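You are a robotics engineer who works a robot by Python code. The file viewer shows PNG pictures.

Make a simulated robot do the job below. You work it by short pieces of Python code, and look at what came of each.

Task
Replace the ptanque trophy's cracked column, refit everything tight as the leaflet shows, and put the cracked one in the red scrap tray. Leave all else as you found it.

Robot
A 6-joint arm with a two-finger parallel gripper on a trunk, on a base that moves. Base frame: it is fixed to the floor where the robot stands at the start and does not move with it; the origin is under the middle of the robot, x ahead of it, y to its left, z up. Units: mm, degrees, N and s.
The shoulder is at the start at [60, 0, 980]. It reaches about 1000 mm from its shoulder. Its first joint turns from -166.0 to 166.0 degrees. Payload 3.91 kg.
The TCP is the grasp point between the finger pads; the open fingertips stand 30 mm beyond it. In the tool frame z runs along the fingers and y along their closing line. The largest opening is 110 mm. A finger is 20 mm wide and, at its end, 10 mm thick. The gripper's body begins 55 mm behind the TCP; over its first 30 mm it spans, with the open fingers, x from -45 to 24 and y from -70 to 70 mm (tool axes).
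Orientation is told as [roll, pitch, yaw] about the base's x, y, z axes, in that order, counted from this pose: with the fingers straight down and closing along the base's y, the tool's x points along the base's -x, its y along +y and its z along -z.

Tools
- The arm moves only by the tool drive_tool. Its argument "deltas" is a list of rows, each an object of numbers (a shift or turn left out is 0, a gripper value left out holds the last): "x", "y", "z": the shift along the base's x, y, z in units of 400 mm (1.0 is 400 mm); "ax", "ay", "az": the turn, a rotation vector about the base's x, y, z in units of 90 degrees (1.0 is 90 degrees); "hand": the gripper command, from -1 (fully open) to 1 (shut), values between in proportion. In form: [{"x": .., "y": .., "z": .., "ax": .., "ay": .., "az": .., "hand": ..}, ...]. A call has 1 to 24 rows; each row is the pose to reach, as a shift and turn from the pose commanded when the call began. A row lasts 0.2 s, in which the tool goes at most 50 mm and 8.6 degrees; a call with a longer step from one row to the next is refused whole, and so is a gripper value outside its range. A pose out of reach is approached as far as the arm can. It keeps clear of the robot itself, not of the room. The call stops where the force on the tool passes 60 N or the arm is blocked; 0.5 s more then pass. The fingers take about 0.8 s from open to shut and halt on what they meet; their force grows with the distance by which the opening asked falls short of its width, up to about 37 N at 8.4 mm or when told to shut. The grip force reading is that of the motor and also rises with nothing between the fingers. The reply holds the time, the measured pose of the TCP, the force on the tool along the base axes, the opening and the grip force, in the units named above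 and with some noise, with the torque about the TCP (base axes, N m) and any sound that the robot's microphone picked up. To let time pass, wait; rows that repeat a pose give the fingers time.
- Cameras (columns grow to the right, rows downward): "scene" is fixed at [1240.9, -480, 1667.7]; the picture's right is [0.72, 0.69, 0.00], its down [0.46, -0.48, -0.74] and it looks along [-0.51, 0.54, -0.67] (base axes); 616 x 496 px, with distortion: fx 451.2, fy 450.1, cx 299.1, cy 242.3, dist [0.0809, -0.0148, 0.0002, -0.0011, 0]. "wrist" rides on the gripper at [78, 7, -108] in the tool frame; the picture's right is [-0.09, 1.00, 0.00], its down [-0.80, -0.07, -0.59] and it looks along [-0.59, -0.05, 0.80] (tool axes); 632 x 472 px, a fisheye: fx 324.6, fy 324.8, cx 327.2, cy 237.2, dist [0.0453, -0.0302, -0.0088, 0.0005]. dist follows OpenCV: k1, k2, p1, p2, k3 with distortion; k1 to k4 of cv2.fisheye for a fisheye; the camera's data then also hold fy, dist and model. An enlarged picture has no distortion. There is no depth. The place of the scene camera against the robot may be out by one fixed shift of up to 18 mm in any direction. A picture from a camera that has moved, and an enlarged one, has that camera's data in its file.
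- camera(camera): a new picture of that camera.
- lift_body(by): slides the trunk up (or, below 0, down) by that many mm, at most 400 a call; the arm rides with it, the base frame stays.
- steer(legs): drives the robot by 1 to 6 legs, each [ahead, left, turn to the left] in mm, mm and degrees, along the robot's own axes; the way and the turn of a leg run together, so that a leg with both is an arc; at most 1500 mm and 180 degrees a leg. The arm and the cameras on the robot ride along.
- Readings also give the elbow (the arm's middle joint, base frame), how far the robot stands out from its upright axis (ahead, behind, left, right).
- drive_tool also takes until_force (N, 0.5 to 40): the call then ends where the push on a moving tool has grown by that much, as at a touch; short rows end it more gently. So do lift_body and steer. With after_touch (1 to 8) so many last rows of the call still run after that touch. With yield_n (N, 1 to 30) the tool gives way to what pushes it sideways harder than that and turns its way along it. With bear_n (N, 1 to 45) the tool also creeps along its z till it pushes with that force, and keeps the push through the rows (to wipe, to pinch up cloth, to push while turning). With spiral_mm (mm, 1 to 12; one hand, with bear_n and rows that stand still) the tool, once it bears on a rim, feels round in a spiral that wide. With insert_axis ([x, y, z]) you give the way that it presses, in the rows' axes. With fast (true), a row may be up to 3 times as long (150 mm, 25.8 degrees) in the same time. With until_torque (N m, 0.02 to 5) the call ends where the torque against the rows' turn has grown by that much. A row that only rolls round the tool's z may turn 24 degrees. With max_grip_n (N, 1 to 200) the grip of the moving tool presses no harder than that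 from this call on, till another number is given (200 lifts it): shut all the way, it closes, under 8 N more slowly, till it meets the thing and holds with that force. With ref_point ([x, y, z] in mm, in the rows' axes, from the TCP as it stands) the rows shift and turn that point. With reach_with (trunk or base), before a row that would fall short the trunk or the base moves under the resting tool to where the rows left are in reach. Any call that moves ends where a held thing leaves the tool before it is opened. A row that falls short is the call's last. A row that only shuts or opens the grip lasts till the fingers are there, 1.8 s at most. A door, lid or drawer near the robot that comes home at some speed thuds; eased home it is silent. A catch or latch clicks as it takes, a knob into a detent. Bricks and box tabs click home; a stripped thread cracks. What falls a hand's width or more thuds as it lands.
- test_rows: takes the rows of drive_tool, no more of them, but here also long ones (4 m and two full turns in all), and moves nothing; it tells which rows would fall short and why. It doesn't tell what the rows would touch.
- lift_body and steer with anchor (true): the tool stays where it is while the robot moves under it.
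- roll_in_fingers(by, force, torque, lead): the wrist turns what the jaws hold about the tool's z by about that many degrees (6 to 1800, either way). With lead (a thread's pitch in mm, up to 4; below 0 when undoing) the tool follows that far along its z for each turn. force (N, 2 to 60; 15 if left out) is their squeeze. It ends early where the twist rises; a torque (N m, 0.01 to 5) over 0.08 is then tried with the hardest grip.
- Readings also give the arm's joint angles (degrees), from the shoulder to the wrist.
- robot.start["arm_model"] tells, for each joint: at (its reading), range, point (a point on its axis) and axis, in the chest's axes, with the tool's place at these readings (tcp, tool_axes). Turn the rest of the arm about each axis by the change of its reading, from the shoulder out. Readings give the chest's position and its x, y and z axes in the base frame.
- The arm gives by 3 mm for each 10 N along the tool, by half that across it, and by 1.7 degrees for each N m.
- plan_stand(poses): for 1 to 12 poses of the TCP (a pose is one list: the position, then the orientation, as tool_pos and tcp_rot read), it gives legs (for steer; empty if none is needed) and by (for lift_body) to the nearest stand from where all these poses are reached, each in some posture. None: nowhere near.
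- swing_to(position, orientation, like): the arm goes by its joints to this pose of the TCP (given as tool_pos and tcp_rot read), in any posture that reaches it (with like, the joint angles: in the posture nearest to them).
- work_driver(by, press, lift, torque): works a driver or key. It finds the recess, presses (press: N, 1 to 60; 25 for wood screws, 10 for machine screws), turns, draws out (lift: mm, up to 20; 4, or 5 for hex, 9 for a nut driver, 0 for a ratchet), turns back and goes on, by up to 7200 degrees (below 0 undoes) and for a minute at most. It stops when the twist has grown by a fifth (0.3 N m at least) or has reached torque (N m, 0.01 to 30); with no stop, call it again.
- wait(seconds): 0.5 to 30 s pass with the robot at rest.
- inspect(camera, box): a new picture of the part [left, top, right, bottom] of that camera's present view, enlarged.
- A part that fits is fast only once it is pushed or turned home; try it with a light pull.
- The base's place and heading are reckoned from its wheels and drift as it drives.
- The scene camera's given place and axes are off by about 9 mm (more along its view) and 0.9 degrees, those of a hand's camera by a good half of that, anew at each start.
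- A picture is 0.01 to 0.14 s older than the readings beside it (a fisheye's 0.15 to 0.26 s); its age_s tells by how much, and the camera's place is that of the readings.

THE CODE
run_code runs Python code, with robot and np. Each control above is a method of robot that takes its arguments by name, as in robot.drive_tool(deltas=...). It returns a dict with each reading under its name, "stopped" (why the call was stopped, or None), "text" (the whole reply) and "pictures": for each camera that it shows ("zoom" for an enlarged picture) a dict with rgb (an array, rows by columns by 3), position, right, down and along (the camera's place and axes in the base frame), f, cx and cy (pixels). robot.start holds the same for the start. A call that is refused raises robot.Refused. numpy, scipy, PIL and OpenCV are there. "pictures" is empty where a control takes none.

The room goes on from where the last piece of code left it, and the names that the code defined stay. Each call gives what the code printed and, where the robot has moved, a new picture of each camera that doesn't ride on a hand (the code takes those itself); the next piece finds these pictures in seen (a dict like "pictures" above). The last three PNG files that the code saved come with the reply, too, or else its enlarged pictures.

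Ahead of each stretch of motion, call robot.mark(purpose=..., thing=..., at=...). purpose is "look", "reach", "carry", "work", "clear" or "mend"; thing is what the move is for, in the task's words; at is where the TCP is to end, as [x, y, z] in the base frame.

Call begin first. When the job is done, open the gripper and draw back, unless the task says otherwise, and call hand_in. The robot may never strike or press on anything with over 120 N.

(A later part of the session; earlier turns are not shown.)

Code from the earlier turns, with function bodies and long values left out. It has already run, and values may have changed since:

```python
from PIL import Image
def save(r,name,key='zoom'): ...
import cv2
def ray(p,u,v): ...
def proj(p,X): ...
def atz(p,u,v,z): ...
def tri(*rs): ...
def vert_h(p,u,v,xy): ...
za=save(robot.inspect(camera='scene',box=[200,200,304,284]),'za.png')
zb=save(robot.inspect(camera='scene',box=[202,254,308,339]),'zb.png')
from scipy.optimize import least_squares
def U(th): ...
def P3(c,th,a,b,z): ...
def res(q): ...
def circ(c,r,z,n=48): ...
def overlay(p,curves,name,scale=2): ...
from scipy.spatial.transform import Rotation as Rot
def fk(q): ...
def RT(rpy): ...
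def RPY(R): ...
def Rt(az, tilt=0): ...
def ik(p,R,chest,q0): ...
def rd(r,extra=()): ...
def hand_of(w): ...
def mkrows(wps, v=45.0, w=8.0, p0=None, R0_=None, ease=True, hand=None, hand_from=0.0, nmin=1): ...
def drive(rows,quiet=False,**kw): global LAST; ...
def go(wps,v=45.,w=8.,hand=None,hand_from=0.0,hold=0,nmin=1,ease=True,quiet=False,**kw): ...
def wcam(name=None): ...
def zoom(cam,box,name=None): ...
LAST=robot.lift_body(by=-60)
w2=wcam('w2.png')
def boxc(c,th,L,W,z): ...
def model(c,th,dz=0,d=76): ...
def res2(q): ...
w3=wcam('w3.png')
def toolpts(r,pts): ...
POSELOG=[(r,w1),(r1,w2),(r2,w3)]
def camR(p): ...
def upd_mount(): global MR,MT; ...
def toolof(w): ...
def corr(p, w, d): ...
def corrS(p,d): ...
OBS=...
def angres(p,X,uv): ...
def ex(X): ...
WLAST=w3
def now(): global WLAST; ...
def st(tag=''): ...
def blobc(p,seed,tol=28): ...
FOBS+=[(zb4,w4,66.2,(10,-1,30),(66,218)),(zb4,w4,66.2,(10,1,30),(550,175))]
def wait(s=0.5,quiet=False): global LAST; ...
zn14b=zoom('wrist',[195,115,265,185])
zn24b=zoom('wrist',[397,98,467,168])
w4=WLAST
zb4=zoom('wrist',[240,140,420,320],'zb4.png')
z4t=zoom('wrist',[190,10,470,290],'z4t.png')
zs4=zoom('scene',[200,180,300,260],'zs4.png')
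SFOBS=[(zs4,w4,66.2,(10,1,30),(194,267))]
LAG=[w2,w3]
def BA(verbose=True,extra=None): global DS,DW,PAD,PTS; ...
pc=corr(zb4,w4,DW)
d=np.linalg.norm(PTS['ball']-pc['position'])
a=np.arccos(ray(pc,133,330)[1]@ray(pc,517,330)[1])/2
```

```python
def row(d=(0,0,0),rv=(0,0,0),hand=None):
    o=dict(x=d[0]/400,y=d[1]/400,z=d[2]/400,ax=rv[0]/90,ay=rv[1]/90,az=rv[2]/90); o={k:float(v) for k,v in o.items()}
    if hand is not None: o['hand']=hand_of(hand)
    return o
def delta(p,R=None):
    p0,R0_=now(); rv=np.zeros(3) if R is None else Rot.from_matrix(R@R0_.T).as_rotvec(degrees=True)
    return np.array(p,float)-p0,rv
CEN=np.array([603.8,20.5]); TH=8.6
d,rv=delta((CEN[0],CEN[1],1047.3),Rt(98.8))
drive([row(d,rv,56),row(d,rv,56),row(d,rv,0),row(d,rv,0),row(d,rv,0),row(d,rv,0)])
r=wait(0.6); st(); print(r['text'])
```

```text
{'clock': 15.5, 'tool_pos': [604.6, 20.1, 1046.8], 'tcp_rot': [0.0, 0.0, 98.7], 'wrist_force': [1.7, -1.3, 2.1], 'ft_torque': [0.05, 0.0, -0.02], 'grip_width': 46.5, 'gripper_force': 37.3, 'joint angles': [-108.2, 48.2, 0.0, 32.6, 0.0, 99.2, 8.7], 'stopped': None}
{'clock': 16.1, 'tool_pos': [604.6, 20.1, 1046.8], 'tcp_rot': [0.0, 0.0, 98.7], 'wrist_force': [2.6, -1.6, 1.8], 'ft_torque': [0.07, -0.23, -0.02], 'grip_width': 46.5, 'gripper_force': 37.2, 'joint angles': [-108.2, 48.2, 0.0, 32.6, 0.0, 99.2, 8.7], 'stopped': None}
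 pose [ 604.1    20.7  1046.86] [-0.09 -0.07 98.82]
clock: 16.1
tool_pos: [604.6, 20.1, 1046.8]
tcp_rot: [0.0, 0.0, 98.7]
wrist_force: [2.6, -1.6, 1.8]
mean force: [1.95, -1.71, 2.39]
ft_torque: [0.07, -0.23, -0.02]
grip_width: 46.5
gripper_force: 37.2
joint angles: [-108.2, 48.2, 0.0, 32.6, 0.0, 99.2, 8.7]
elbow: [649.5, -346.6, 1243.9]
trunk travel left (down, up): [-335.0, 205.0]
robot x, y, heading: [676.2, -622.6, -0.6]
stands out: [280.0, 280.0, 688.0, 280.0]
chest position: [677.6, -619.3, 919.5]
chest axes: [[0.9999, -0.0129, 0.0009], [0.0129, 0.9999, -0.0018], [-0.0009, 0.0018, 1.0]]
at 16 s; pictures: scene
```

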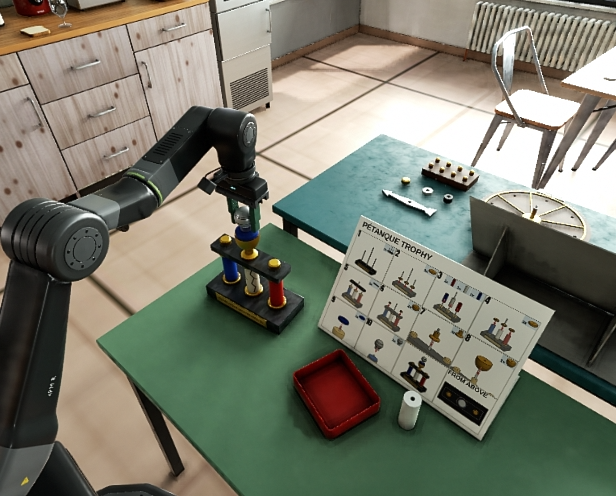

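```python
zref=zoom('scene',[202,254,308,339])
robot.mark(purpose='work',thing="trophy's boule (unscrew)",at=[604,20.5,1047])
drive([row(rv=(0,0,1.5)),row(rv=(0,0,3))]); 
drive([row(rv=(0,0,2.5)),row(rv=(0,0,5))]); 
drive([row(rv=(0,0,6)),row(rv=(0,0,12))]); 
print(LAST['text'])
```

```text
{'clock': 16.8, 'tool_pos': [604.6, 20.1, 1046.8], 'tcp_rot': [-0.1, 0.2, 101.4], 'wrist_force': [2.2, -1.1, 2.2], 'ft_torque': [0.01, 0.15, -0.1], 'grip_width': 46.5, 'gripper_force': 37.1, 'joint angles': [-108.2, 48.1, 0.0, 32.6, -0.1, 99.2, 5.9], 'stopped': None}
{'clock': 17.4, 'tool_pos': [604.6, 20.1, 1046.8], 'tcp_rot': [-0.1, 0.2, 106.6], 'wrist_force': [3.3, 0.9, 2.6], 'ft_torque': [-0.04, 0.26, -0.07], 'grip_width': 46.5, 'gripper_force': 36.6, 'joint angles': [-108.2, 48.1, 0.0, 32.6, -0.1, 99.2, 0.9], 'stopped': None}
{'clock': 18.1, 'tool_pos': [604.7, 20.1, 1046.8], 'tcp_rot': [-0.1, 0.1, 118.8], 'wrist_force': [2.3, 0.7, 1.5], 'ft_torque': [0.11, -0.14, -0.02], 'grip_width': 46.5, 'gripper_force': 37.0, 'joint angles': [-108.2, 48.1, 0.0, 32.6, -0.1, 99.2, -11.4], 'stopped': None}
clock: 18.1
tool_pos: [604.7, 20.1, 1046.8]
tcp_rot: [-0.1, 0.1, 118.8]
wrist_force: [2.3, 0.7, 1.5]
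ft_torque: [0.11, -0.14, -0.02]
grip_width: 46.5
gripper_force: 37.0
joint angles: [-108.2, 48.1, 0.0, 32.6, -0.1, 99.2, -11.4]
elbow: [652.3, -347.8, 1244.1]
joints allow a turn about the tool's z of: [180.0, -160.0]
trunk travel left (down, up): [-335.0, 205.0]
robot x, y, heading: [676.2, -622.6, -0.6]
stands out: [280.0, 280.0, 689.0, 280.0]
chest position: [677.7, -619.0, 919.5]
chest axes: [[0.9999, -0.013, 0.0007], [0.013, 0.9999, -0.0022], [-0.0007, 0.0022, 1.0]]
at 18 s; pictures: scene, 065_zoom.png
```

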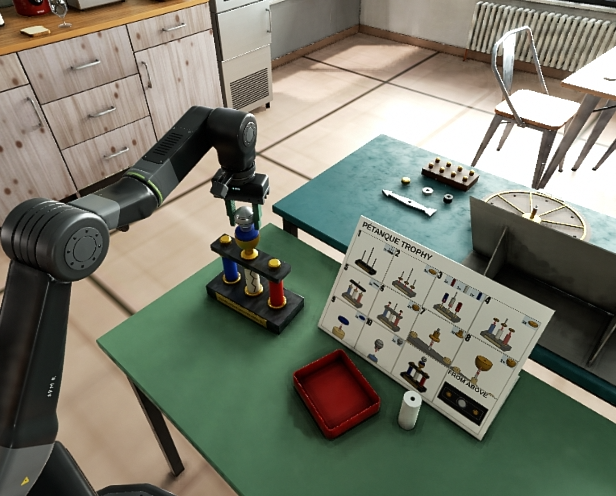

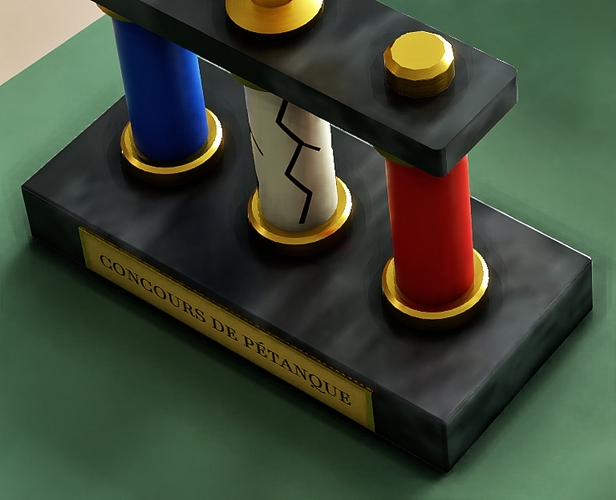

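```python
def shift(a,b):
    ga=cv2.cvtColor(a['rgb'],cv2.COLOR_RGB2GRAY).astype(np.float32); gb=cv2.cvtColor(b['rgb'],cv2.COLOR_RGB2GRAY).astype(np.float32)
    pts=cv2.goodFeaturesToTrack(ga,60,0.02,12); p2,s_,e=cv2.calcOpticalFlowPyrLK(ga.astype(np.uint8),gb.astype(np.uint8),pts,None)
    d=(p2-pts)[s_[:,0]==1,0]; return np.median(d,0),np.percentile(np.abs(d),80,axis=0)
print(shift(zref,zoom('scene',[202,254,308,339])))
LAST=robot.roll_in_fingers(by=-1080,force=20,lead=-1.25); print(LAST['text'])
wait(0.5,True); st()
zs5=zoom('scene',[200,180,300,260],'zs5.png')
zb5=zoom('wrist',[240,140,420,320],'zb5.png')
print(shift(zref,zoom('scene',[202,254,308,339])))
```

```text
(array([-0.02, -0.01], dtype=float32), array([0.04, 0.05], dtype=float32))
clock: 80.0
tool_pos: [605.0, 21.0, 1049.7]
tcp_rot: [-0.3, -0.7, -101.1]
wrist_force: [-0.2, 0.6, 0.2]
mean force: [-0.26, 0.2, -0.22]
ft_torque: [0.01, 0.0, 0.01]
grip_width: 71.0
gripper_force: 0.0
joint angles: [-107.9, 48.4, 0.0, 31.6, 0.7, 100.3, -151.5]
elbow: [654.4, -349.2, 1245.1]
trunk travel left (down, up): [-335.0, 205.0]
robot x, y, heading: [676.2, -622.6, -0.6]
stands out: [280.0, 280.0, 744.0, 280.0]
chest position: [677.4, -619.0, 919.5]
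chest axes: [[0.9999, -0.0129, 0.0011], [0.0129, 0.9999, -0.0022], [-0.0011, 0.0022, 1.0]]
fingers rolled: -860.0
strokes: 6
 pose [ 605.05   18.64 1050.29] [  -0.31   -0.73 -101.13]
(array([0.01, 0.01], dtype=float32), array([0.04, 0.06], dtype=float32))
at 80 s; pictures: scene, zs5.png, zb5.png
```

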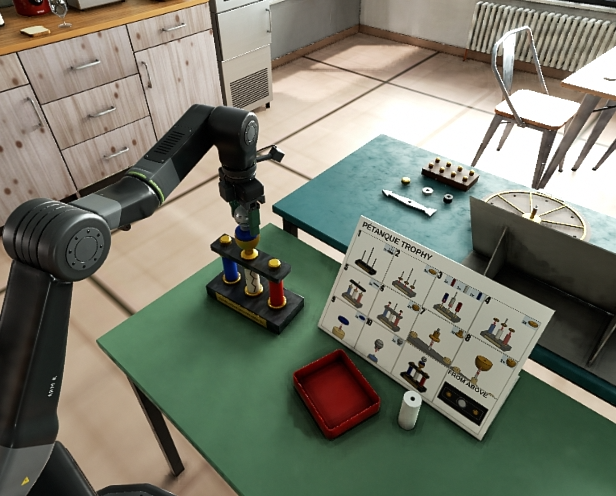

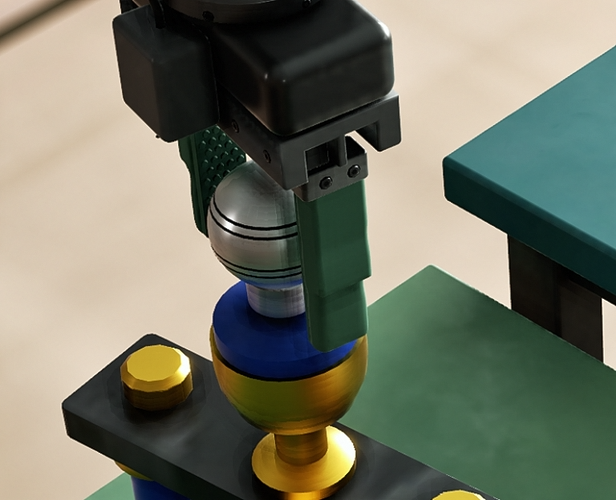

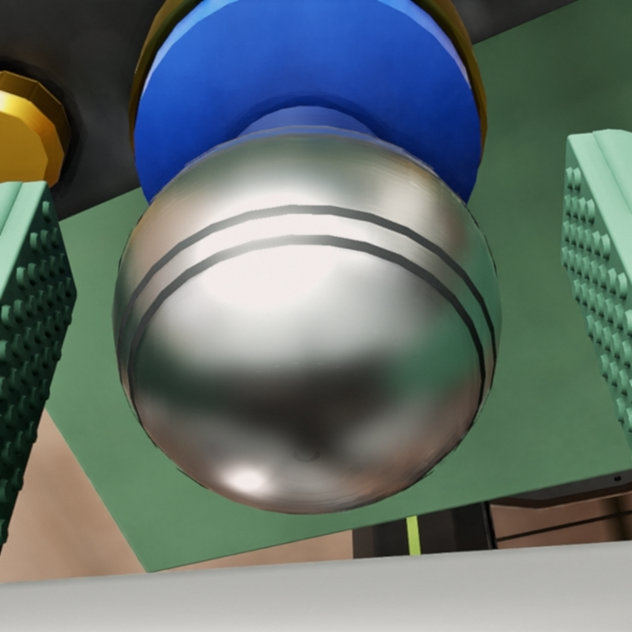

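```python
w5=WLAST
Image.fromarray(w5['rgb']).save('w5.png')
pc=corr(w5,w5,DW)
a=proj(pc,PTS['nutL'])[0]; b=proj(pc,PTS['nutR'])[0]; print(a,b)
zn15=zoom('wrist',[a[0]-35,a[1]-35,a[0]+35,a[1]+35],'zn15.png')
zn25=zoom('wrist',[b[0]-35,b[1]-35,b[0]+35,b[1]+35],'zn25.png')
```

```text
[237.01 180.45] [429.42  98.19]
at 80 s; pictures: w5.png, zn15.png, zn25.png
```

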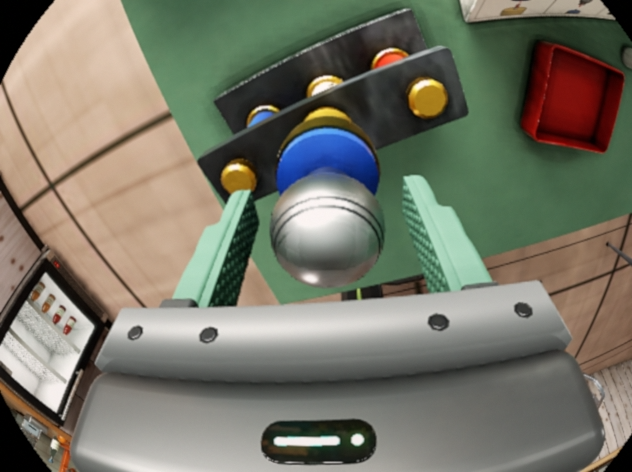

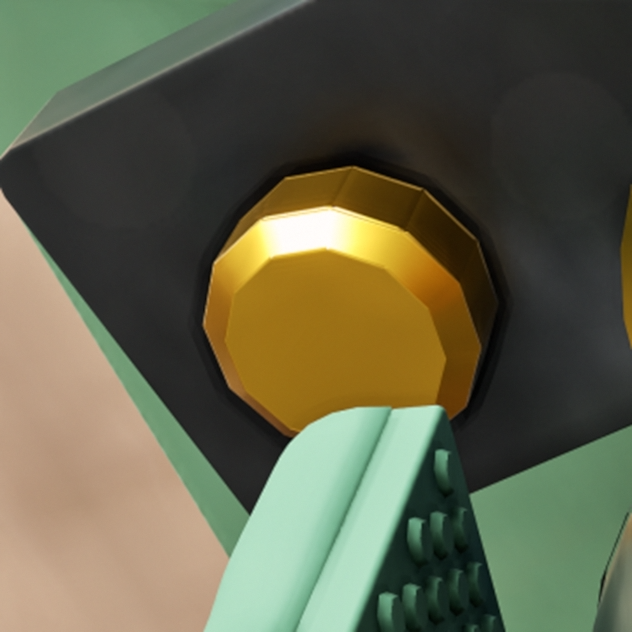

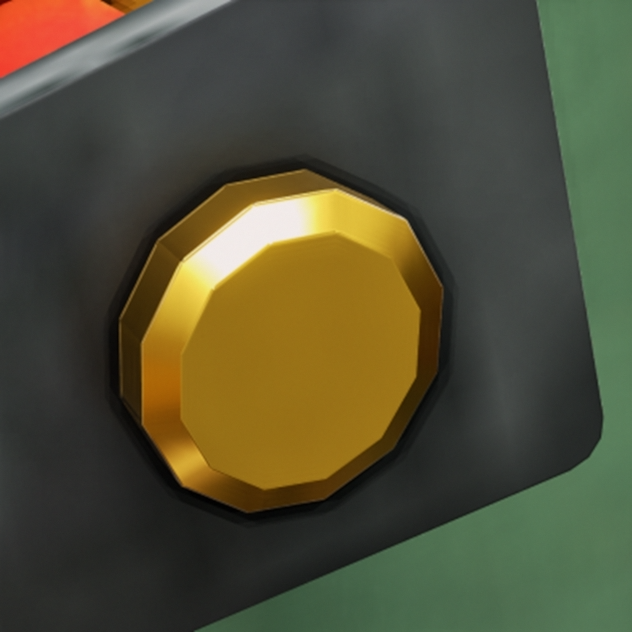

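```python
OBS['nutL'].append((zn15,w5,(335.5,347))); OBS['nutR'].append((zn25,w5,(301,360)))
OBS['ball2']=[(zb5,w5,(307,322)),(zs5,None,(269.5,221))]
OBS['bBL']=[(w5,w5,(214.5,102.5)),(zb,None,(166,52))]; del OBS['bBL']
FOBS+=[(zb5,w5,71,(10,-1,30),(44,182)),(zb5,w5,71,(10,1,30),(568,135))]
upd_mount(); print(MT,len(POSELOG))
for r_,p in POSELOG: print(toolof(p)[0]-np.array(r_['tool_pos']), r_['tcp_rot'])
def ex2(X): return ex(X)+list((X['ball2']-X['ball']-[0,0,3.05])/np.array([.3,.3,.4]))
BA(extra=ex2)
```

```text
[  78.3     7.31 -108.  ] 7
[-1.27 -1.08 -0.52] [-0.1, -0.2, -0.7]
[ 0.95  0.23 -0.01] [-0.1, 0.0, 70.0]
[-1.17  0.49  1.43] [-0.1, 0.3, 98.8]
[ 0.08 -1.19 -0.82] [0.3, 0.1, 98.9]
[ 0.   -1.12 -0.74] [0.3, 0.1, 98.9]
[-0.28  0.32  0.08] [0.0, 0.0, 98.7]
[-0.06 -2.02  0.61] [-0.3, -0.7, -101.1]
nutL S [-0.06  0.02]
nutL W [ 0.54 -0.48]
nutL W [-0.37 -0.11]
nutL W [-0.01  0.15]
nutL W [ 0.14 -0.17]
nutR S [-0.71  0.34]
nutR W [-0.05  0.76]
nutR W [ 0.19 -0.14]
nutR W [-0.24 -0.02]
nutR W [-0.19  0.02]
ball S [-0.33  0.04]
ball S [-0.38 -0.39]
ball W [-0.01  0.1 ]
ball W [-0.21 -0.14]
bFL S [ 0.38 -0.03]
bFL W [-0.57  0.24]
bFL W [ 0.37 -0.01]
bFL W [ 0.29 -0.05]
bFR S [-1.08  0.67]
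bFR W [-0.03  0.17]
bFR W [0.02 0.09]
bFR W [-0.14  0.27]
spare S [ 0.41 -0.46]
spare W [-0.11 -0.58]
spare W [-0.03  0.  ]
tcorner S [ 0.1  -0.27]
tcorner W [-0.13 -0.25]
leafR W [ 0.11 -0.23]
leafR W [-0.1   0.11]
ball2 W [-0.22  0.1 ]
ball2 S [1.39 0.24]
finger [ 0.01 -0.18]
finger [ 0.12 -0.09]
finger [0.21 0.35]
finger [-0.31 -0.84]
finger [-0.22 -0.18]
finger [0.1  0.45]
finger [ 0.06 -0.24]
finger [0.16 0.08]
finger [0.09 0.44]
finger [ 0.3 -0.2]
finger [0.33 0.34]
finger [ 0.3  -0.17]
DW [-0.27 -0.72  2.91  0.05 -0.01  0.14] [0.9  0.36 1.19 0.09 0.23 0.13] 
DS [ 0.45 18.04  3.96 -0.63  0.82 -0.29] PAD [ 0.75 -0.06 -0.06] lag [ 0.03  2.19 -1.26  0.09  0.01  0.02 -0.55 -0.09  0.07  0.03  0.16  0.04] cost 26.831466222694367
nutL [530.43   8.93 941.03] [0.62 0.27 1.26]
nutR [678.66  31.24 940.78] [0.59 0.27 1.24]
ball [ 604.17   19.95 1043.24] [0.19 0.26 0.81]
bFL [495.57 -51.94 794.67] [1.03 0.97 2.57]
bFR [730.14 -16.24 794.71] [1.1  0.82 2.55]
spare [1078.01   10.8   850.15] [3.99 1.54 2.56]
tcorner [397.93 272.52 758.09] [3.5  4.72 6.53]
leafR [1204.17   75.03  766.27] [8.08 2.66 5.76]
ball2 [ 604.35   19.8  1046.23] [0.21 0.26 0.81]
at 80 s; pictures: none, as the robot has not moved
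```

```python
CEN=np.array([604.3,20.0]); TH=8.56; PITCH=1.25
def rollrows(ang,d0=np.zeros(3),rv0=np.zeros(3),dz=0.,extra=0.,hand=None,step=23.,first=None):
    # roll about vertical by ang; d0/rv0: small correction made in the first row; dz: follow; extra: added over the last third
    n=int(np.ceil((abs(ang)-14)/step))+2 if abs(ang)>16 else 2
    a0=min(7.,abs(ang)/2); a=np.r_[np.linspace(a0,abs(ang)-a0,n-1),abs(ang)]*np.sign(ang) if n>2 else np.array([ang/2,ang])
    rows=[]
    for x in a:
        fr=x/ang
        rv=(Rot.from_euler('z',x,degrees=True)*Rot.from_rotvec(rv0,degrees=True)).as_rotvec(degrees=True)
        rows.append(row(d0+[0,0,dz*fr+extra*max(0,(fr-.6)/.4)],rv,hand))
    return rows
def levelfix():
    p,R=now(); z=R[:,2]; ax=np.cross(z,[0,0,-1.]); return np.degrees(ax)
def J6(): return LAST['joint angles'][6]
p,R=now()
rows=rollrows(-300,np.r_[CEN,1050.3]-p,levelfix(),hand=58)
print(len(rows)); print(robot.test_rows(deltas=rows)['text'])
```

```text
15
would fall short: row 9, 10, 11, 12, 13, 14, 15 (row 9: joint 6 at its end (1 is at the shoulder); short by 3.0 mm and 156.0 degrees; another posture of the arm reaches the last pose; with reach_with the robot looks for a place from which the rows are in reach)
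at 80 s; pictures: scene
```

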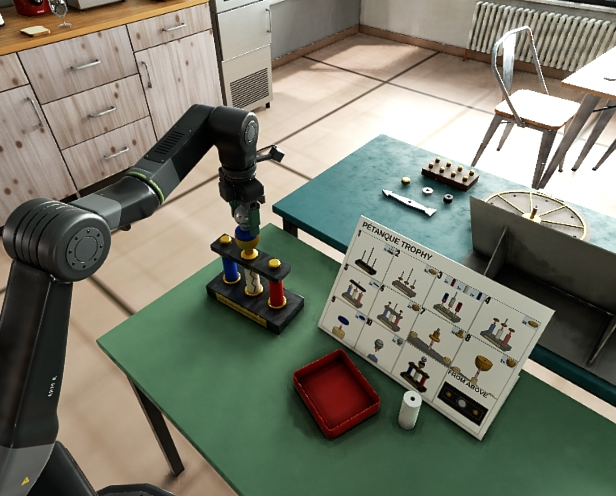

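```python
def rollrows(ang,d0=np.zeros(3),rv0=np.zeros(3),dz=0.,extra=0.,hand=None,step=23.):
    n=int(np.ceil((abs(ang)-14)/step))+2 if abs(ang)>16 else 2
    a0=min(7.,abs(ang)/2); a=np.r_[np.linspace(a0,abs(ang)-a0,n-1),abs(ang)]*np.sign(ang) if n>2 else np.array([ang/2,ang])
    rows=[]
    for x in a:
        fr=x/ang
        rv=(Rot.from_euler('z',x,degrees=True)*Rot.from_rotvec(rv0,degrees=True)).as_rotvec(degrees=True)
        if rv[2]*x<0: rv=rv*(1-360/np.linalg.norm(rv))
        rows.append(row(d0+[0,0,dz*fr+extra*max(0,(fr-.6)/.4)],rv,hand))
    return rows
rows=rollrows(-300,np.r_[CEN,1050.3]-p,levelfix(),hand=58)
print(levelfix(),[round(r_['az']*90) for r_ in rows]); print(robot.test_rows(deltas=rows)['text'])
```

```text
[ 0.64 -0.42  0.  ] [-7, -29, -51, -73, -95, -117, -139, -161, -183, -205, -227, -249, -271, -293, -300]
every row is in reach
at 80 s; pictures: scene
```

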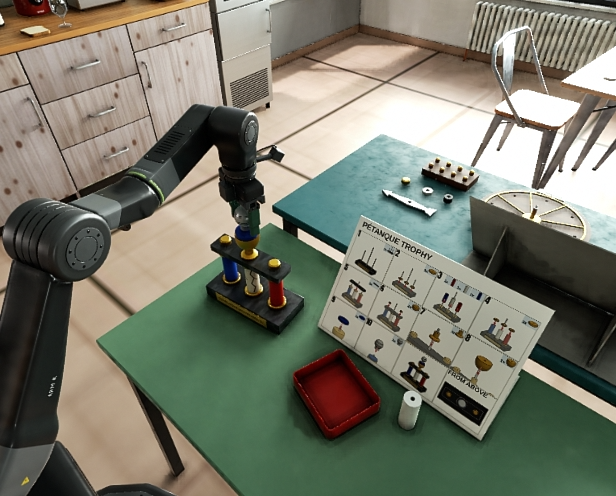

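```python
drive(rows); st('back')
def shut(): 
    return drive([row(hand=0)],quiet=True)
shut(); rd(LAST)
rows=rollrows(300,dz=PITCH*300/360,extra=2.0); rows+=[rows[-1]]*3
drive(rows); print(LAST.get('mean force')); st('fwd')
TURN=880+300
```

```text
{'clock': 83.9, 'tool_pos': [603.8, 22.5, 1049.6], 'tcp_rot': [-0.5, -0.1, -41.4], 'wrist_force': [-0.2, -0.2, 0.2], 'ft_torque': [-0.01, -0.02, -0.05], 'grip_width': 57.5, 'gripper_force': 0.0, 'joint angles': [-108.1, 48.5, 0.0, 31.4, 0.3, 100.1, 148.8], 'stopped': None}
back pose [ 603.37   21.46 1049.88] [ -0.32  -0.03 -41.17]
{'clock': 85.3, 'tool_pos': [603.4, 22.0, 1049.8], 'tcp_rot': [-0.4, 0.3, -41.0], 'wrist_force': [-3.5, -0.2, 1.4], 'ft_torque': [-0.03, -0.02, -0.04], 'grip_width': 46.4, 'gripper_force': 36.5, 'joint angles': [-108.0, 48.4, 0.0, 31.5, 0.5, 99.9, 148.4], 'stopped': None}
{'clock': 89.6, 'tool_pos': [603.8, 21.8, 1052.6], 'tcp_rot': [0.0, 0.0, -101.0], 'wrist_force': [0.0, 0.1, -2.0], 'ft_torque': [0.04, 0.01, -0.04], 'grip_width': 46.4, 'gripper_force': 36.8, 'joint angles': [-108.1, 48.3, 0.0, 31.4, 0.0, 100.2, -151.6], 'stopped': None}
[0.13, 0.15, -1.23]
fwd pose [ 602.96   20.67 1053.75] [  -0.08   -0.11 -101.03]
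at 90 s; pictures: scene
```

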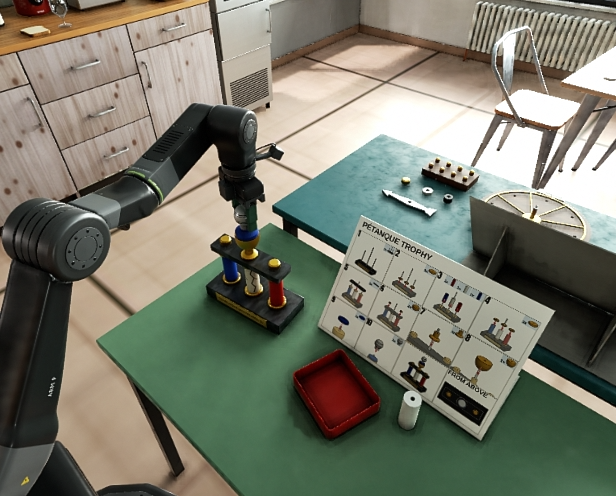

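```python
BALL_OFF=now(); 
robot.mark(purpose='carry',thing="trophy's boule (set aside on the table)",at=[450,-130,805])
drive([row((0,0,2)),row((0,0,5)),row((0,0,10)),row((0,0,16)),row((0,0,22))],until_force=5)
wait(0.5); print(LAST['mean force']); st()
zs6=zoom('scene',[200,170,300,250],'zs6.png')
```

```text
{'clock': 91.1, 'tool_pos': [604.4, 22.4, 1074.9], 'tcp_rot': [0.0, 0.1, -101.0], 'wrist_force': [1.0, -0.2, -0.7], 'ft_torque': [-0.01, 0.01, 0.01], 'grip_width': 46.4, 'gripper_force': 37.1, 'joint angles': [-108.1, 48.7, 0.0, 27.1, 0.0, 104.0, -151.6], 'stopped': None}
{'clock': 91.6, 'tool_pos': [604.5, 22.4, 1074.7], 'tcp_rot': [0.0, 0.0, -101.0], 'wrist_force': [-0.8, 0.1, -0.8], 'ft_torque': [-0.02, 0.0, 0.0], 'grip_width': 46.4, 'gripper_force': 36.4, 'joint angles': [-108.1, 48.7, 0.0, 27.1, 0.0, 104.0, -151.6], 'stopped': None}
[-0.09, -0.29, -1.06]
 pose [ 603.74   22.04 1075.48] [  -0.      0.01 -100.96]
at 92 s; pictures: scene, zs6.png
```

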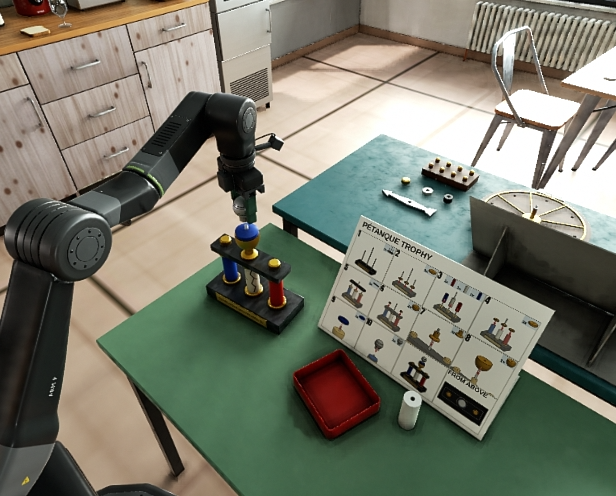

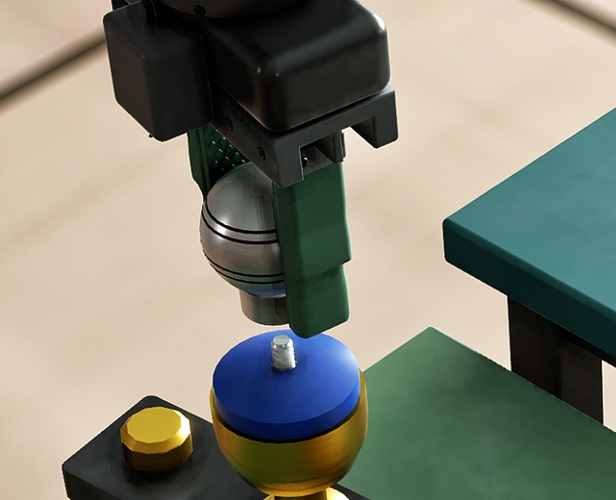

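```python
def SC(p): return corrS(p,DS)
def WC(p): return corr(p,WLAST,DW)
for n,q in dict(rodtop=(282,340),rodbase=(284,363),lidtop=(286,373)).items(): print(n,vert_h(SC(zs6),*q,CEN))
print('ball c',vert_h(SC(zs6),256,226,now()[0][:2]),'foot',vert_h(SC(zs6),272,301,now()[0][:2]))
prof=[circ(CEN,23,803),circ(CEN,20,925),circ(CEN,20,930),circ(CEN,10,950),circ(CEN,29.5,991),circ(CEN,27.5,999),circ(CEN,4,1012),circ(now()[0],13,1029)]
overlay(SC(zs6),prof,'ov.png')
overlay(SC(za),prof[:-2]+[boxc(CEN,TH,210,54,923),boxc(CEN,TH,210,54,907),circ(P3(CEN,TH,75,0,0),14,923),circ(P3(CEN,TH,75,0,0),14,937),circ(P3(CEN,TH,75,0,0),11,941)],'ov2.png')
overlay(SC(zb),[boxc(CEN,TH,238,108,794),boxc(CEN,TH,238,108,758),circ(CEN,23,794),circ(CEN,23,802),circ(CEN,18,802),circ(CEN,18,895),circ(CEN,23,899),circ(P3(CEN,TH,75,0,0),23,899)],'ov3.png')
```

```text
rodtop (array([ 604.55,   20.33, 1019.74]), np.float64(0.41891344367483624))
rodbase (array([ 604.36,   20.08, 1008.77]), np.float64(0.09682521371116885))
lidtop (array([ 604.52,   20.29, 1003.88]), np.float64(0.3679088352078907))
ball c (array([ 600.77,   18.07, 1071.49]), np.float64(4.957153720587885)) foot (array([ 602.12,   19.89, 1037.03]), np.float64(2.6966763609717836))
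at 92 s; pictures: ov.png, ov2.png, ov3.png
```

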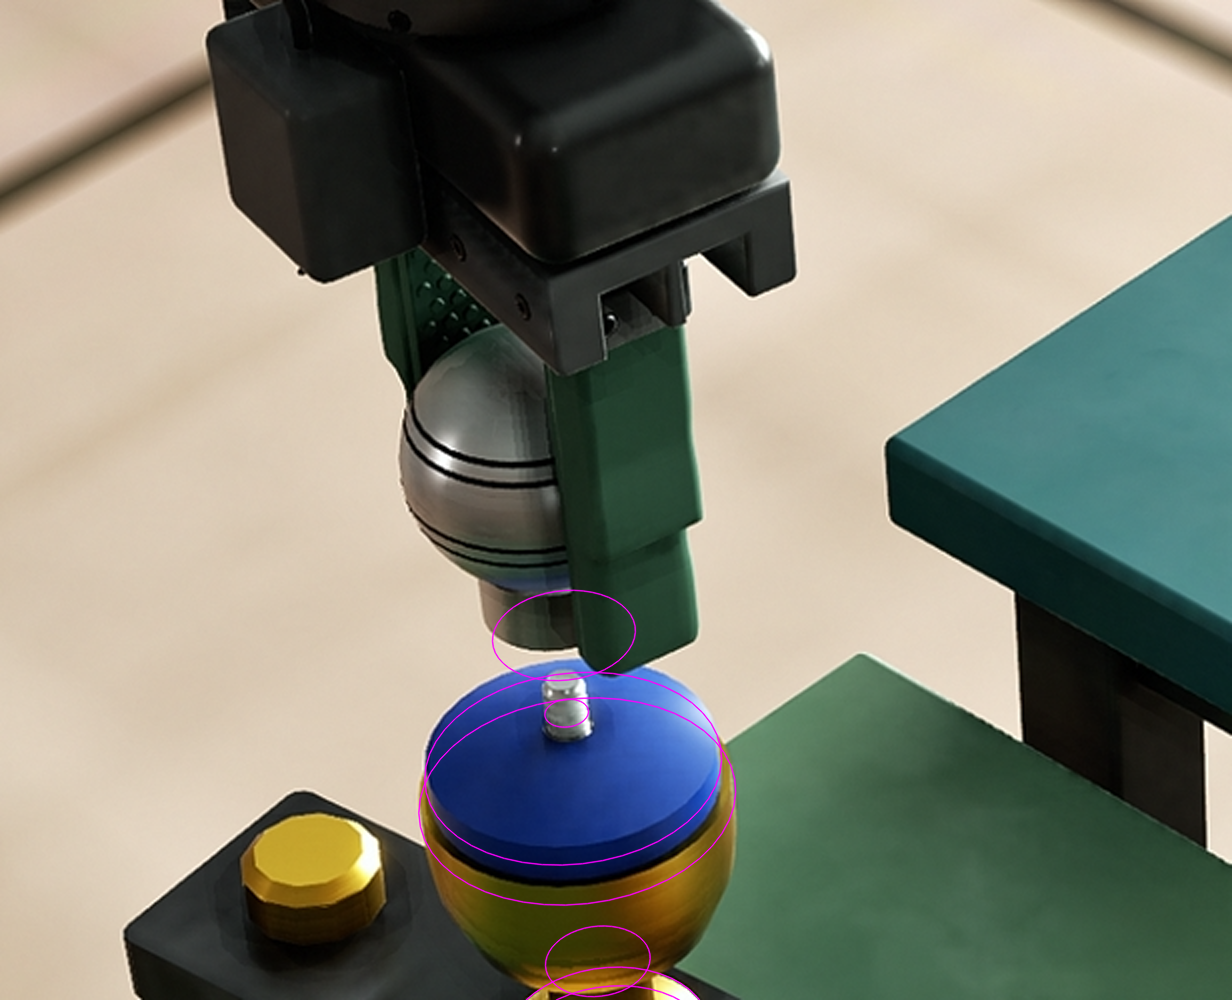

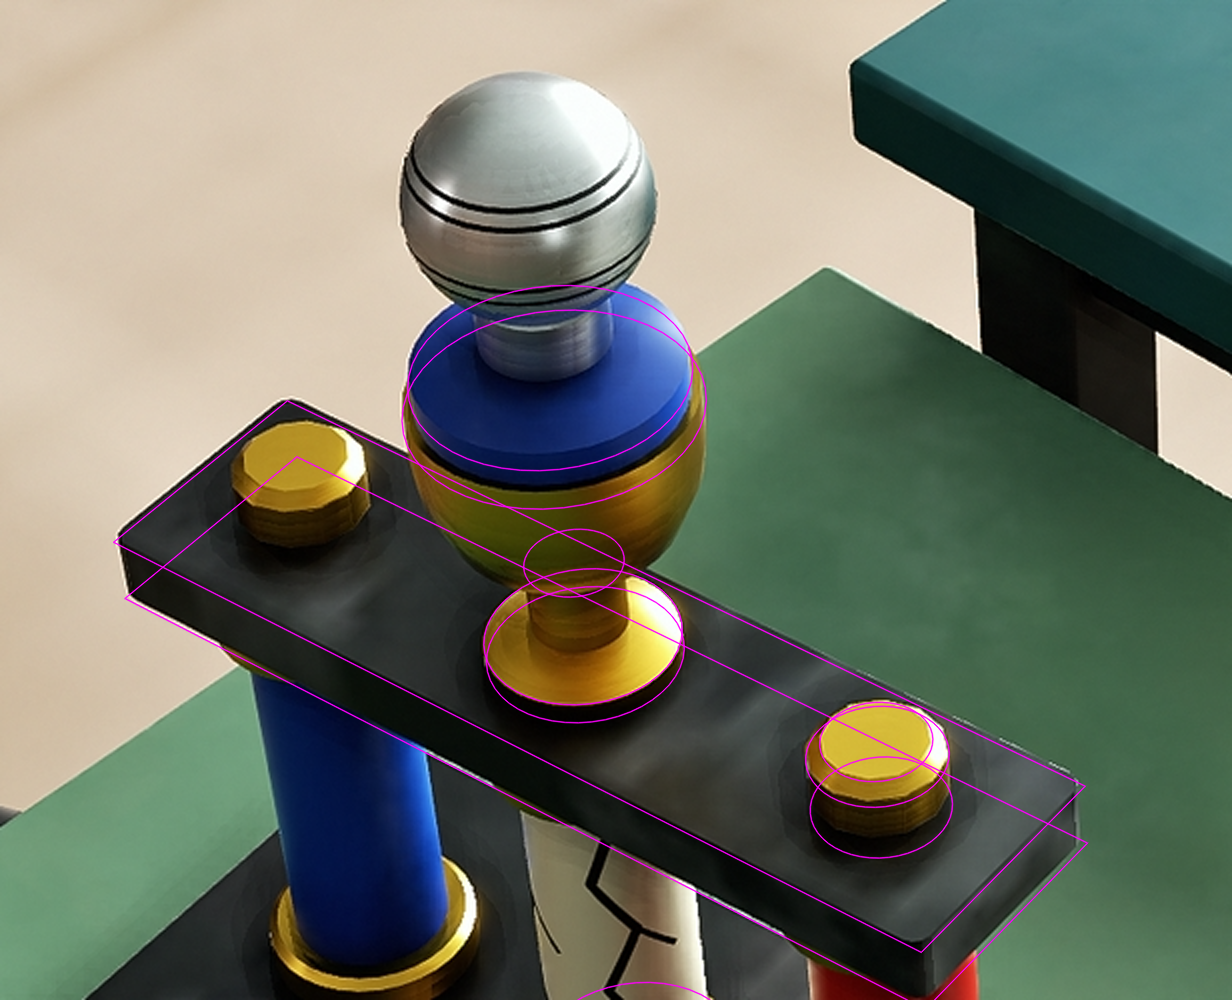

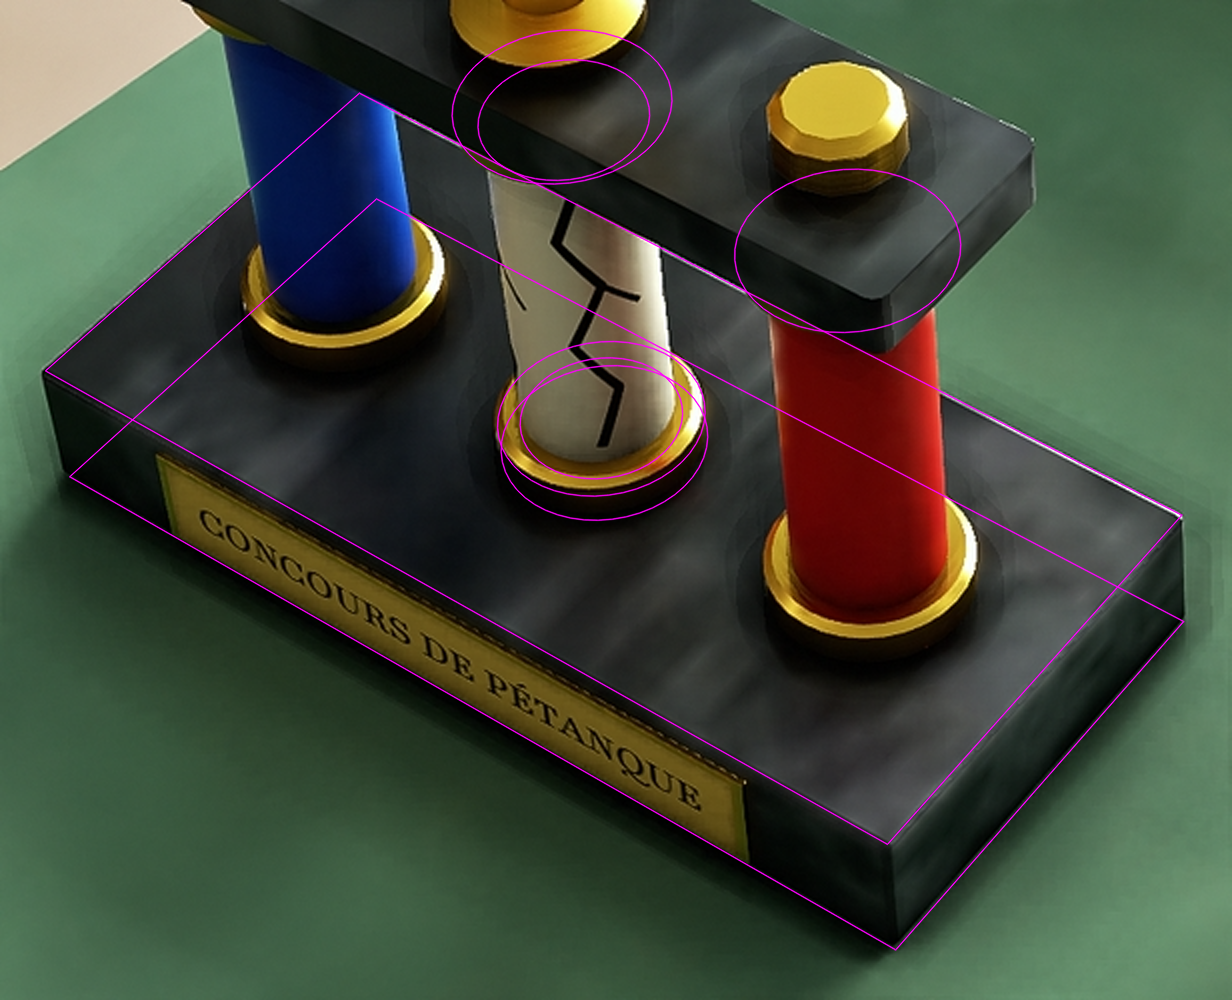

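```python
zb6=zoom('wrist',[240,140,420,320],'zb6.png')
p,R=now()
zs6b=zoom('scene',[215,185,275,235],'zs6b.png')
def sph(pc,c,r):
    d=np.array(c)-pc['position'];L=np.linalg.norm(d);d/=L;e1=np.cross(d,[0,0,1.]);e1/=np.linalg.norm(e1);e2=np.cross(d,e1)
    a=np.linspace(0,2*np.pi,60); return c-d*r*r/L+r*np.sqrt(1-r*r/L/L)*(np.cos(a)[:,None]*e1+np.sin(a)[:,None]*e2)
def fing(p,R,g):
    cs=[]
    for s in(-1,1):
        cs.append(p+np.array([(10,s*g/2,-40),(10,s*g/2,30),(-10,s*g/2,30),(-10,s*g/2,-40)])@R.T)
        cs.append(p+np.array([(10,s*g/2,30),(10,s*(g/2+10),30),(-10,s*(g/2+10),30),(-10,s*g/2,30)])@R.T)
    return cs
overlay(SC(zs6b),fing(p,R,47.9)+[sph(SC(zs6b),p+[0,0,-3.6],23.6)],'ov.png')
```

```text
at 92 s; pictures: zb6.png, zs6b.png, ov.png
```

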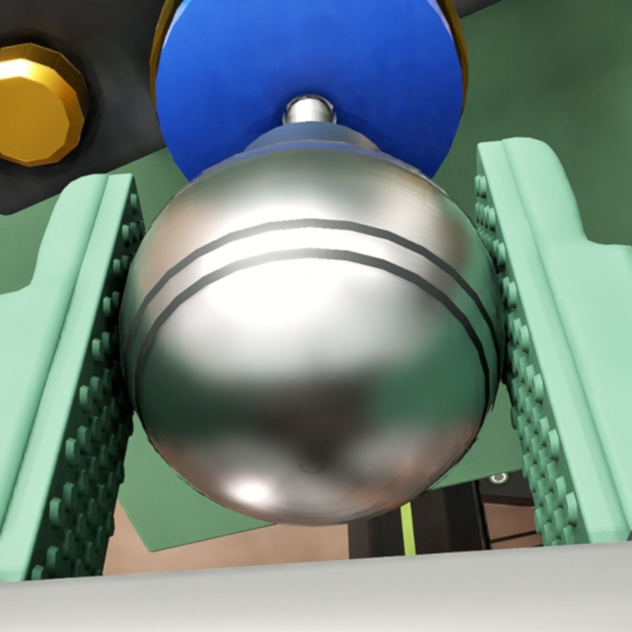

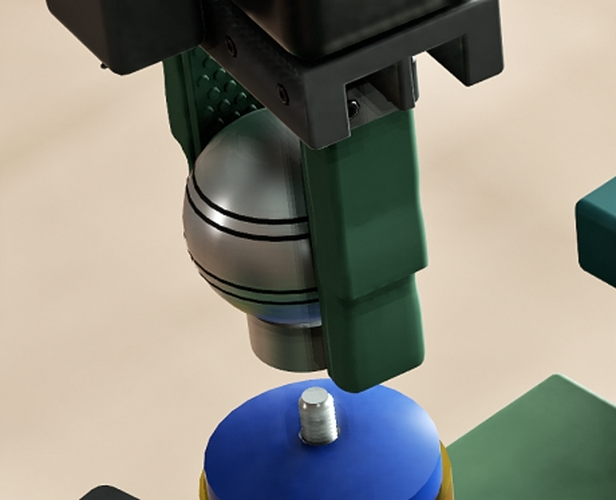

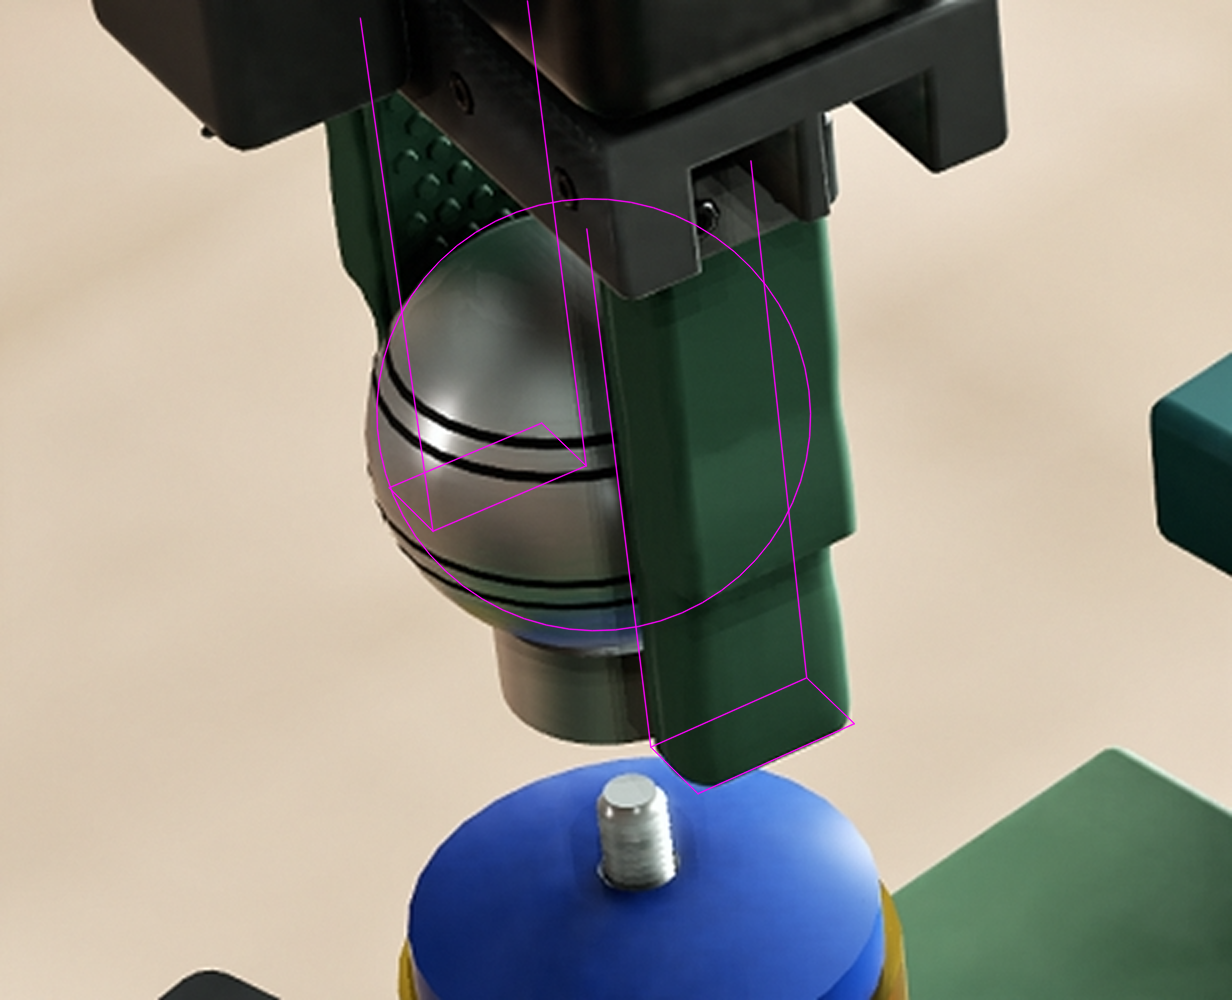

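```python
YAW=188.6
PK=dict(ball=np.array([480.,-235]),lid=np.array([560.,-240]),cup=np.array([640.,-240]),stem=np.array([720.,-240]))
robot.mark(purpose='carry',thing="trophy's boule (set aside on the table)",at=[480,-235,798])
go([((585,-40,1078),Rt(245)),((545,-130,1020),Rt(225)),((495,-215,900),Rt(200)),((480,-235,850),Rt(YAW)),((480,-235,815),None)])
st()
def touch(dz,step=3.,f=3.,d=(0,0)):
    n=int(np.ceil(abs(dz)/step)); rows=[row((d[0],d[1],dz*(k+1)/n)) for k in range(n)]
    return drive(rows,until_force=f)
touch(-26,step=3,f=3); print(LAST['text']); st()
```

```text
{'clock': 94.2, 'tool_pos': [479.9, -235.4, 815.4], 'tcp_rot': [0.0, 0.3, -171.6], 'wrist_force': [0.0, -0.5, -1.9], 'ft_torque': [-0.02, 0.04, 0.0], 'grip_width': 46.3, 'gripper_force': 36.8, 'joint angles': [-132.5, 36.9, 0.0, 94.0, -0.3, 49.2, -56.4], 'stopped': None}
 pose [ 479.69 -237.24  815.4 ] [   0.08    0.21 -171.57]
{'clock': 96.3, 'tool_pos': [480.4, -235.9, 796.8], 'tcp_rot': [0.0, 0.3, -171.6], 'wrist_force': [0.4, 0.8, -0.7], 'ft_torque': [0.01, 0.0, 0.01], 'grip_width': 46.3, 'gripper_force': 36.5, 'joint angles': [-132.6, 38.8, 0.0, 94.6, -0.3, 46.6, -56.4], 'stopped': "stopped in row 8: the force on the tool changed by as much as was asked; the commanded pose now lies on the row's line, as far along as the tool got"}
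clock: 96.3
tool_pos: [480.4, -235.9, 796.8]
tcp_rot: [0.0, 0.3, -171.6]
wrist_force: [0.4, 0.8, -0.7]
ft_torque: [0.01, 0.0, 0.01]
grip_width: 46.3
gripper_force: 36.5
joint angles: [-132.6, 38.8, 0.0, 94.6, -0.3, 46.6, -56.4]
elbow: [583.2, -449.1, 1288.7]
joints allow a turn about the tool's z of: [230.0, -110.0]
trunk travel left (down, up): [-336.0, 204.0]
robot x, y, heading: [676.2, -622.6, -0.6]
stands out: [280.0, 311.0, 442.0, 280.0]
chest position: [675.9, -620.0, 920.2]
chest axes: [[0.9999, -0.0129, 0.0016], [0.0129, 0.9999, -0.0013], [-0.0016, 0.0014, 1.0]]
stopped in row 8: the force on the tool changed by as much as was asked; the commanded pose now lies on the row's line, as far along as the tool got
 pose [ 479.15 -235.97  798.2 ] [   0.01    0.14 -171.47]
at 96 s; pictures: scene
```

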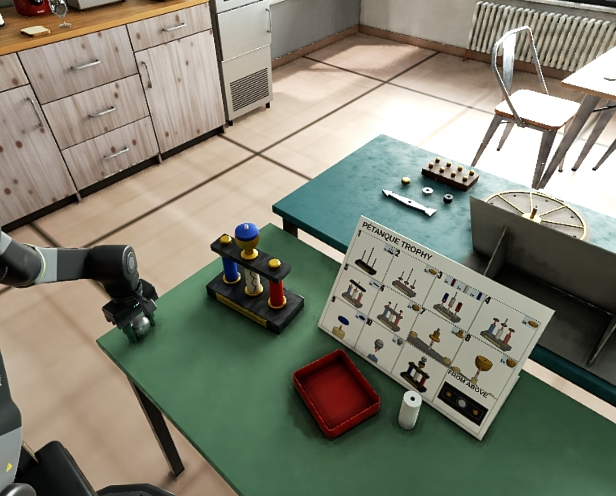

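```python
PUT={}
drive([row((0,0,-0.6)),row((0,0,-0.6))]); PUT['ball']=st()
robot.mark(purpose='clear',thing="trophy's boule",at=[480,-235,880])
drive([row(hand=68)])
zb7=zoom('wrist',[240,140,420,320],'zb7.png')
robot.mark(purpose='reach',thing="trophy's blue lid",at=[604.3,20,1030])
p,R=now()
go([(p+[0,0,75],None),((530,-150,1010),None),((580,-40,1075),None),((CEN[0],CEN[1],1062),Rt(YAW))],hand=74,hand_from=0.3)
wait(0.5); st()
zl=zoom('wrist',[230,100,430,300],'zl.png')
zs7=zoom('scene',[215,195,285,251],'zs7.png')
```

```text
{'clock': 96.8, 'tool_pos': [480.7, -236.4, 796.7], 'tcp_rot': [-0.2, 0.3, -171.5], 'wrist_force': [0.0, 0.0, 1.5], 'ft_torque': [0.05, 0.07, 0.01], 'grip_width': 46.3, 'gripper_force': 36.8, 'joint angles': [-132.6, 38.7, 0.0, 94.8, -0.3, 46.4, -56.4], 'stopped': None}
 pose [ 479.66 -236.88  797.12] [  -0.21    0.08 -171.46]
{'clock': 98.2, 'tool_pos': [479.8, -235.7, 795.0], 'tcp_rot': [-0.1, 0.3, -171.5], 'wrist_force': [-0.4, -0.6, -0.7], 'ft_torque': [0.02, 0.0, -0.02], 'grip_width': 68.2, 'gripper_force': 0.0, 'joint angles': [-132.6, 38.9, 0.0, 94.7, -0.3, 46.3, -56.4], 'stopped': None}
{'clock': 100.9, 'tool_pos': [603.6, 21.0, 1061.1], 'tcp_rot': [0.1, 0.2, -171.5], 'wrist_force': [0.3, -0.2, 0.3], 'ft_torque': [0.01, -0.01, -0.01], 'grip_width': 74.0, 'gripper_force': 0.1, 'joint angles': [-108.2, 48.2, 0.0, 30.1, 0.0, 101.6, -81.0], 'stopped': None}
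{'clock': 101.4, 'tool_pos': [603.4, 21.1, 1061.0], 'tcp_rot': [0.0, 0.2, -171.5], 'wrist_force': [-0.3, 0.1, 0.0], 'ft_torque': [-0.01, 0.01, 0.06], 'grip_width': 74.0, 'gripper_force': 0.0, 'joint angles': [-108.3, 48.2, 0.0, 30.2, -0.1, 101.5, -81.0], 'stopped': None}
 pose [ 602.8    20.28 1061.54] [   0.05    0.11 -171.42]
at 101 s; pictures: scene, zb7.png, zl.png, zs7.png
```

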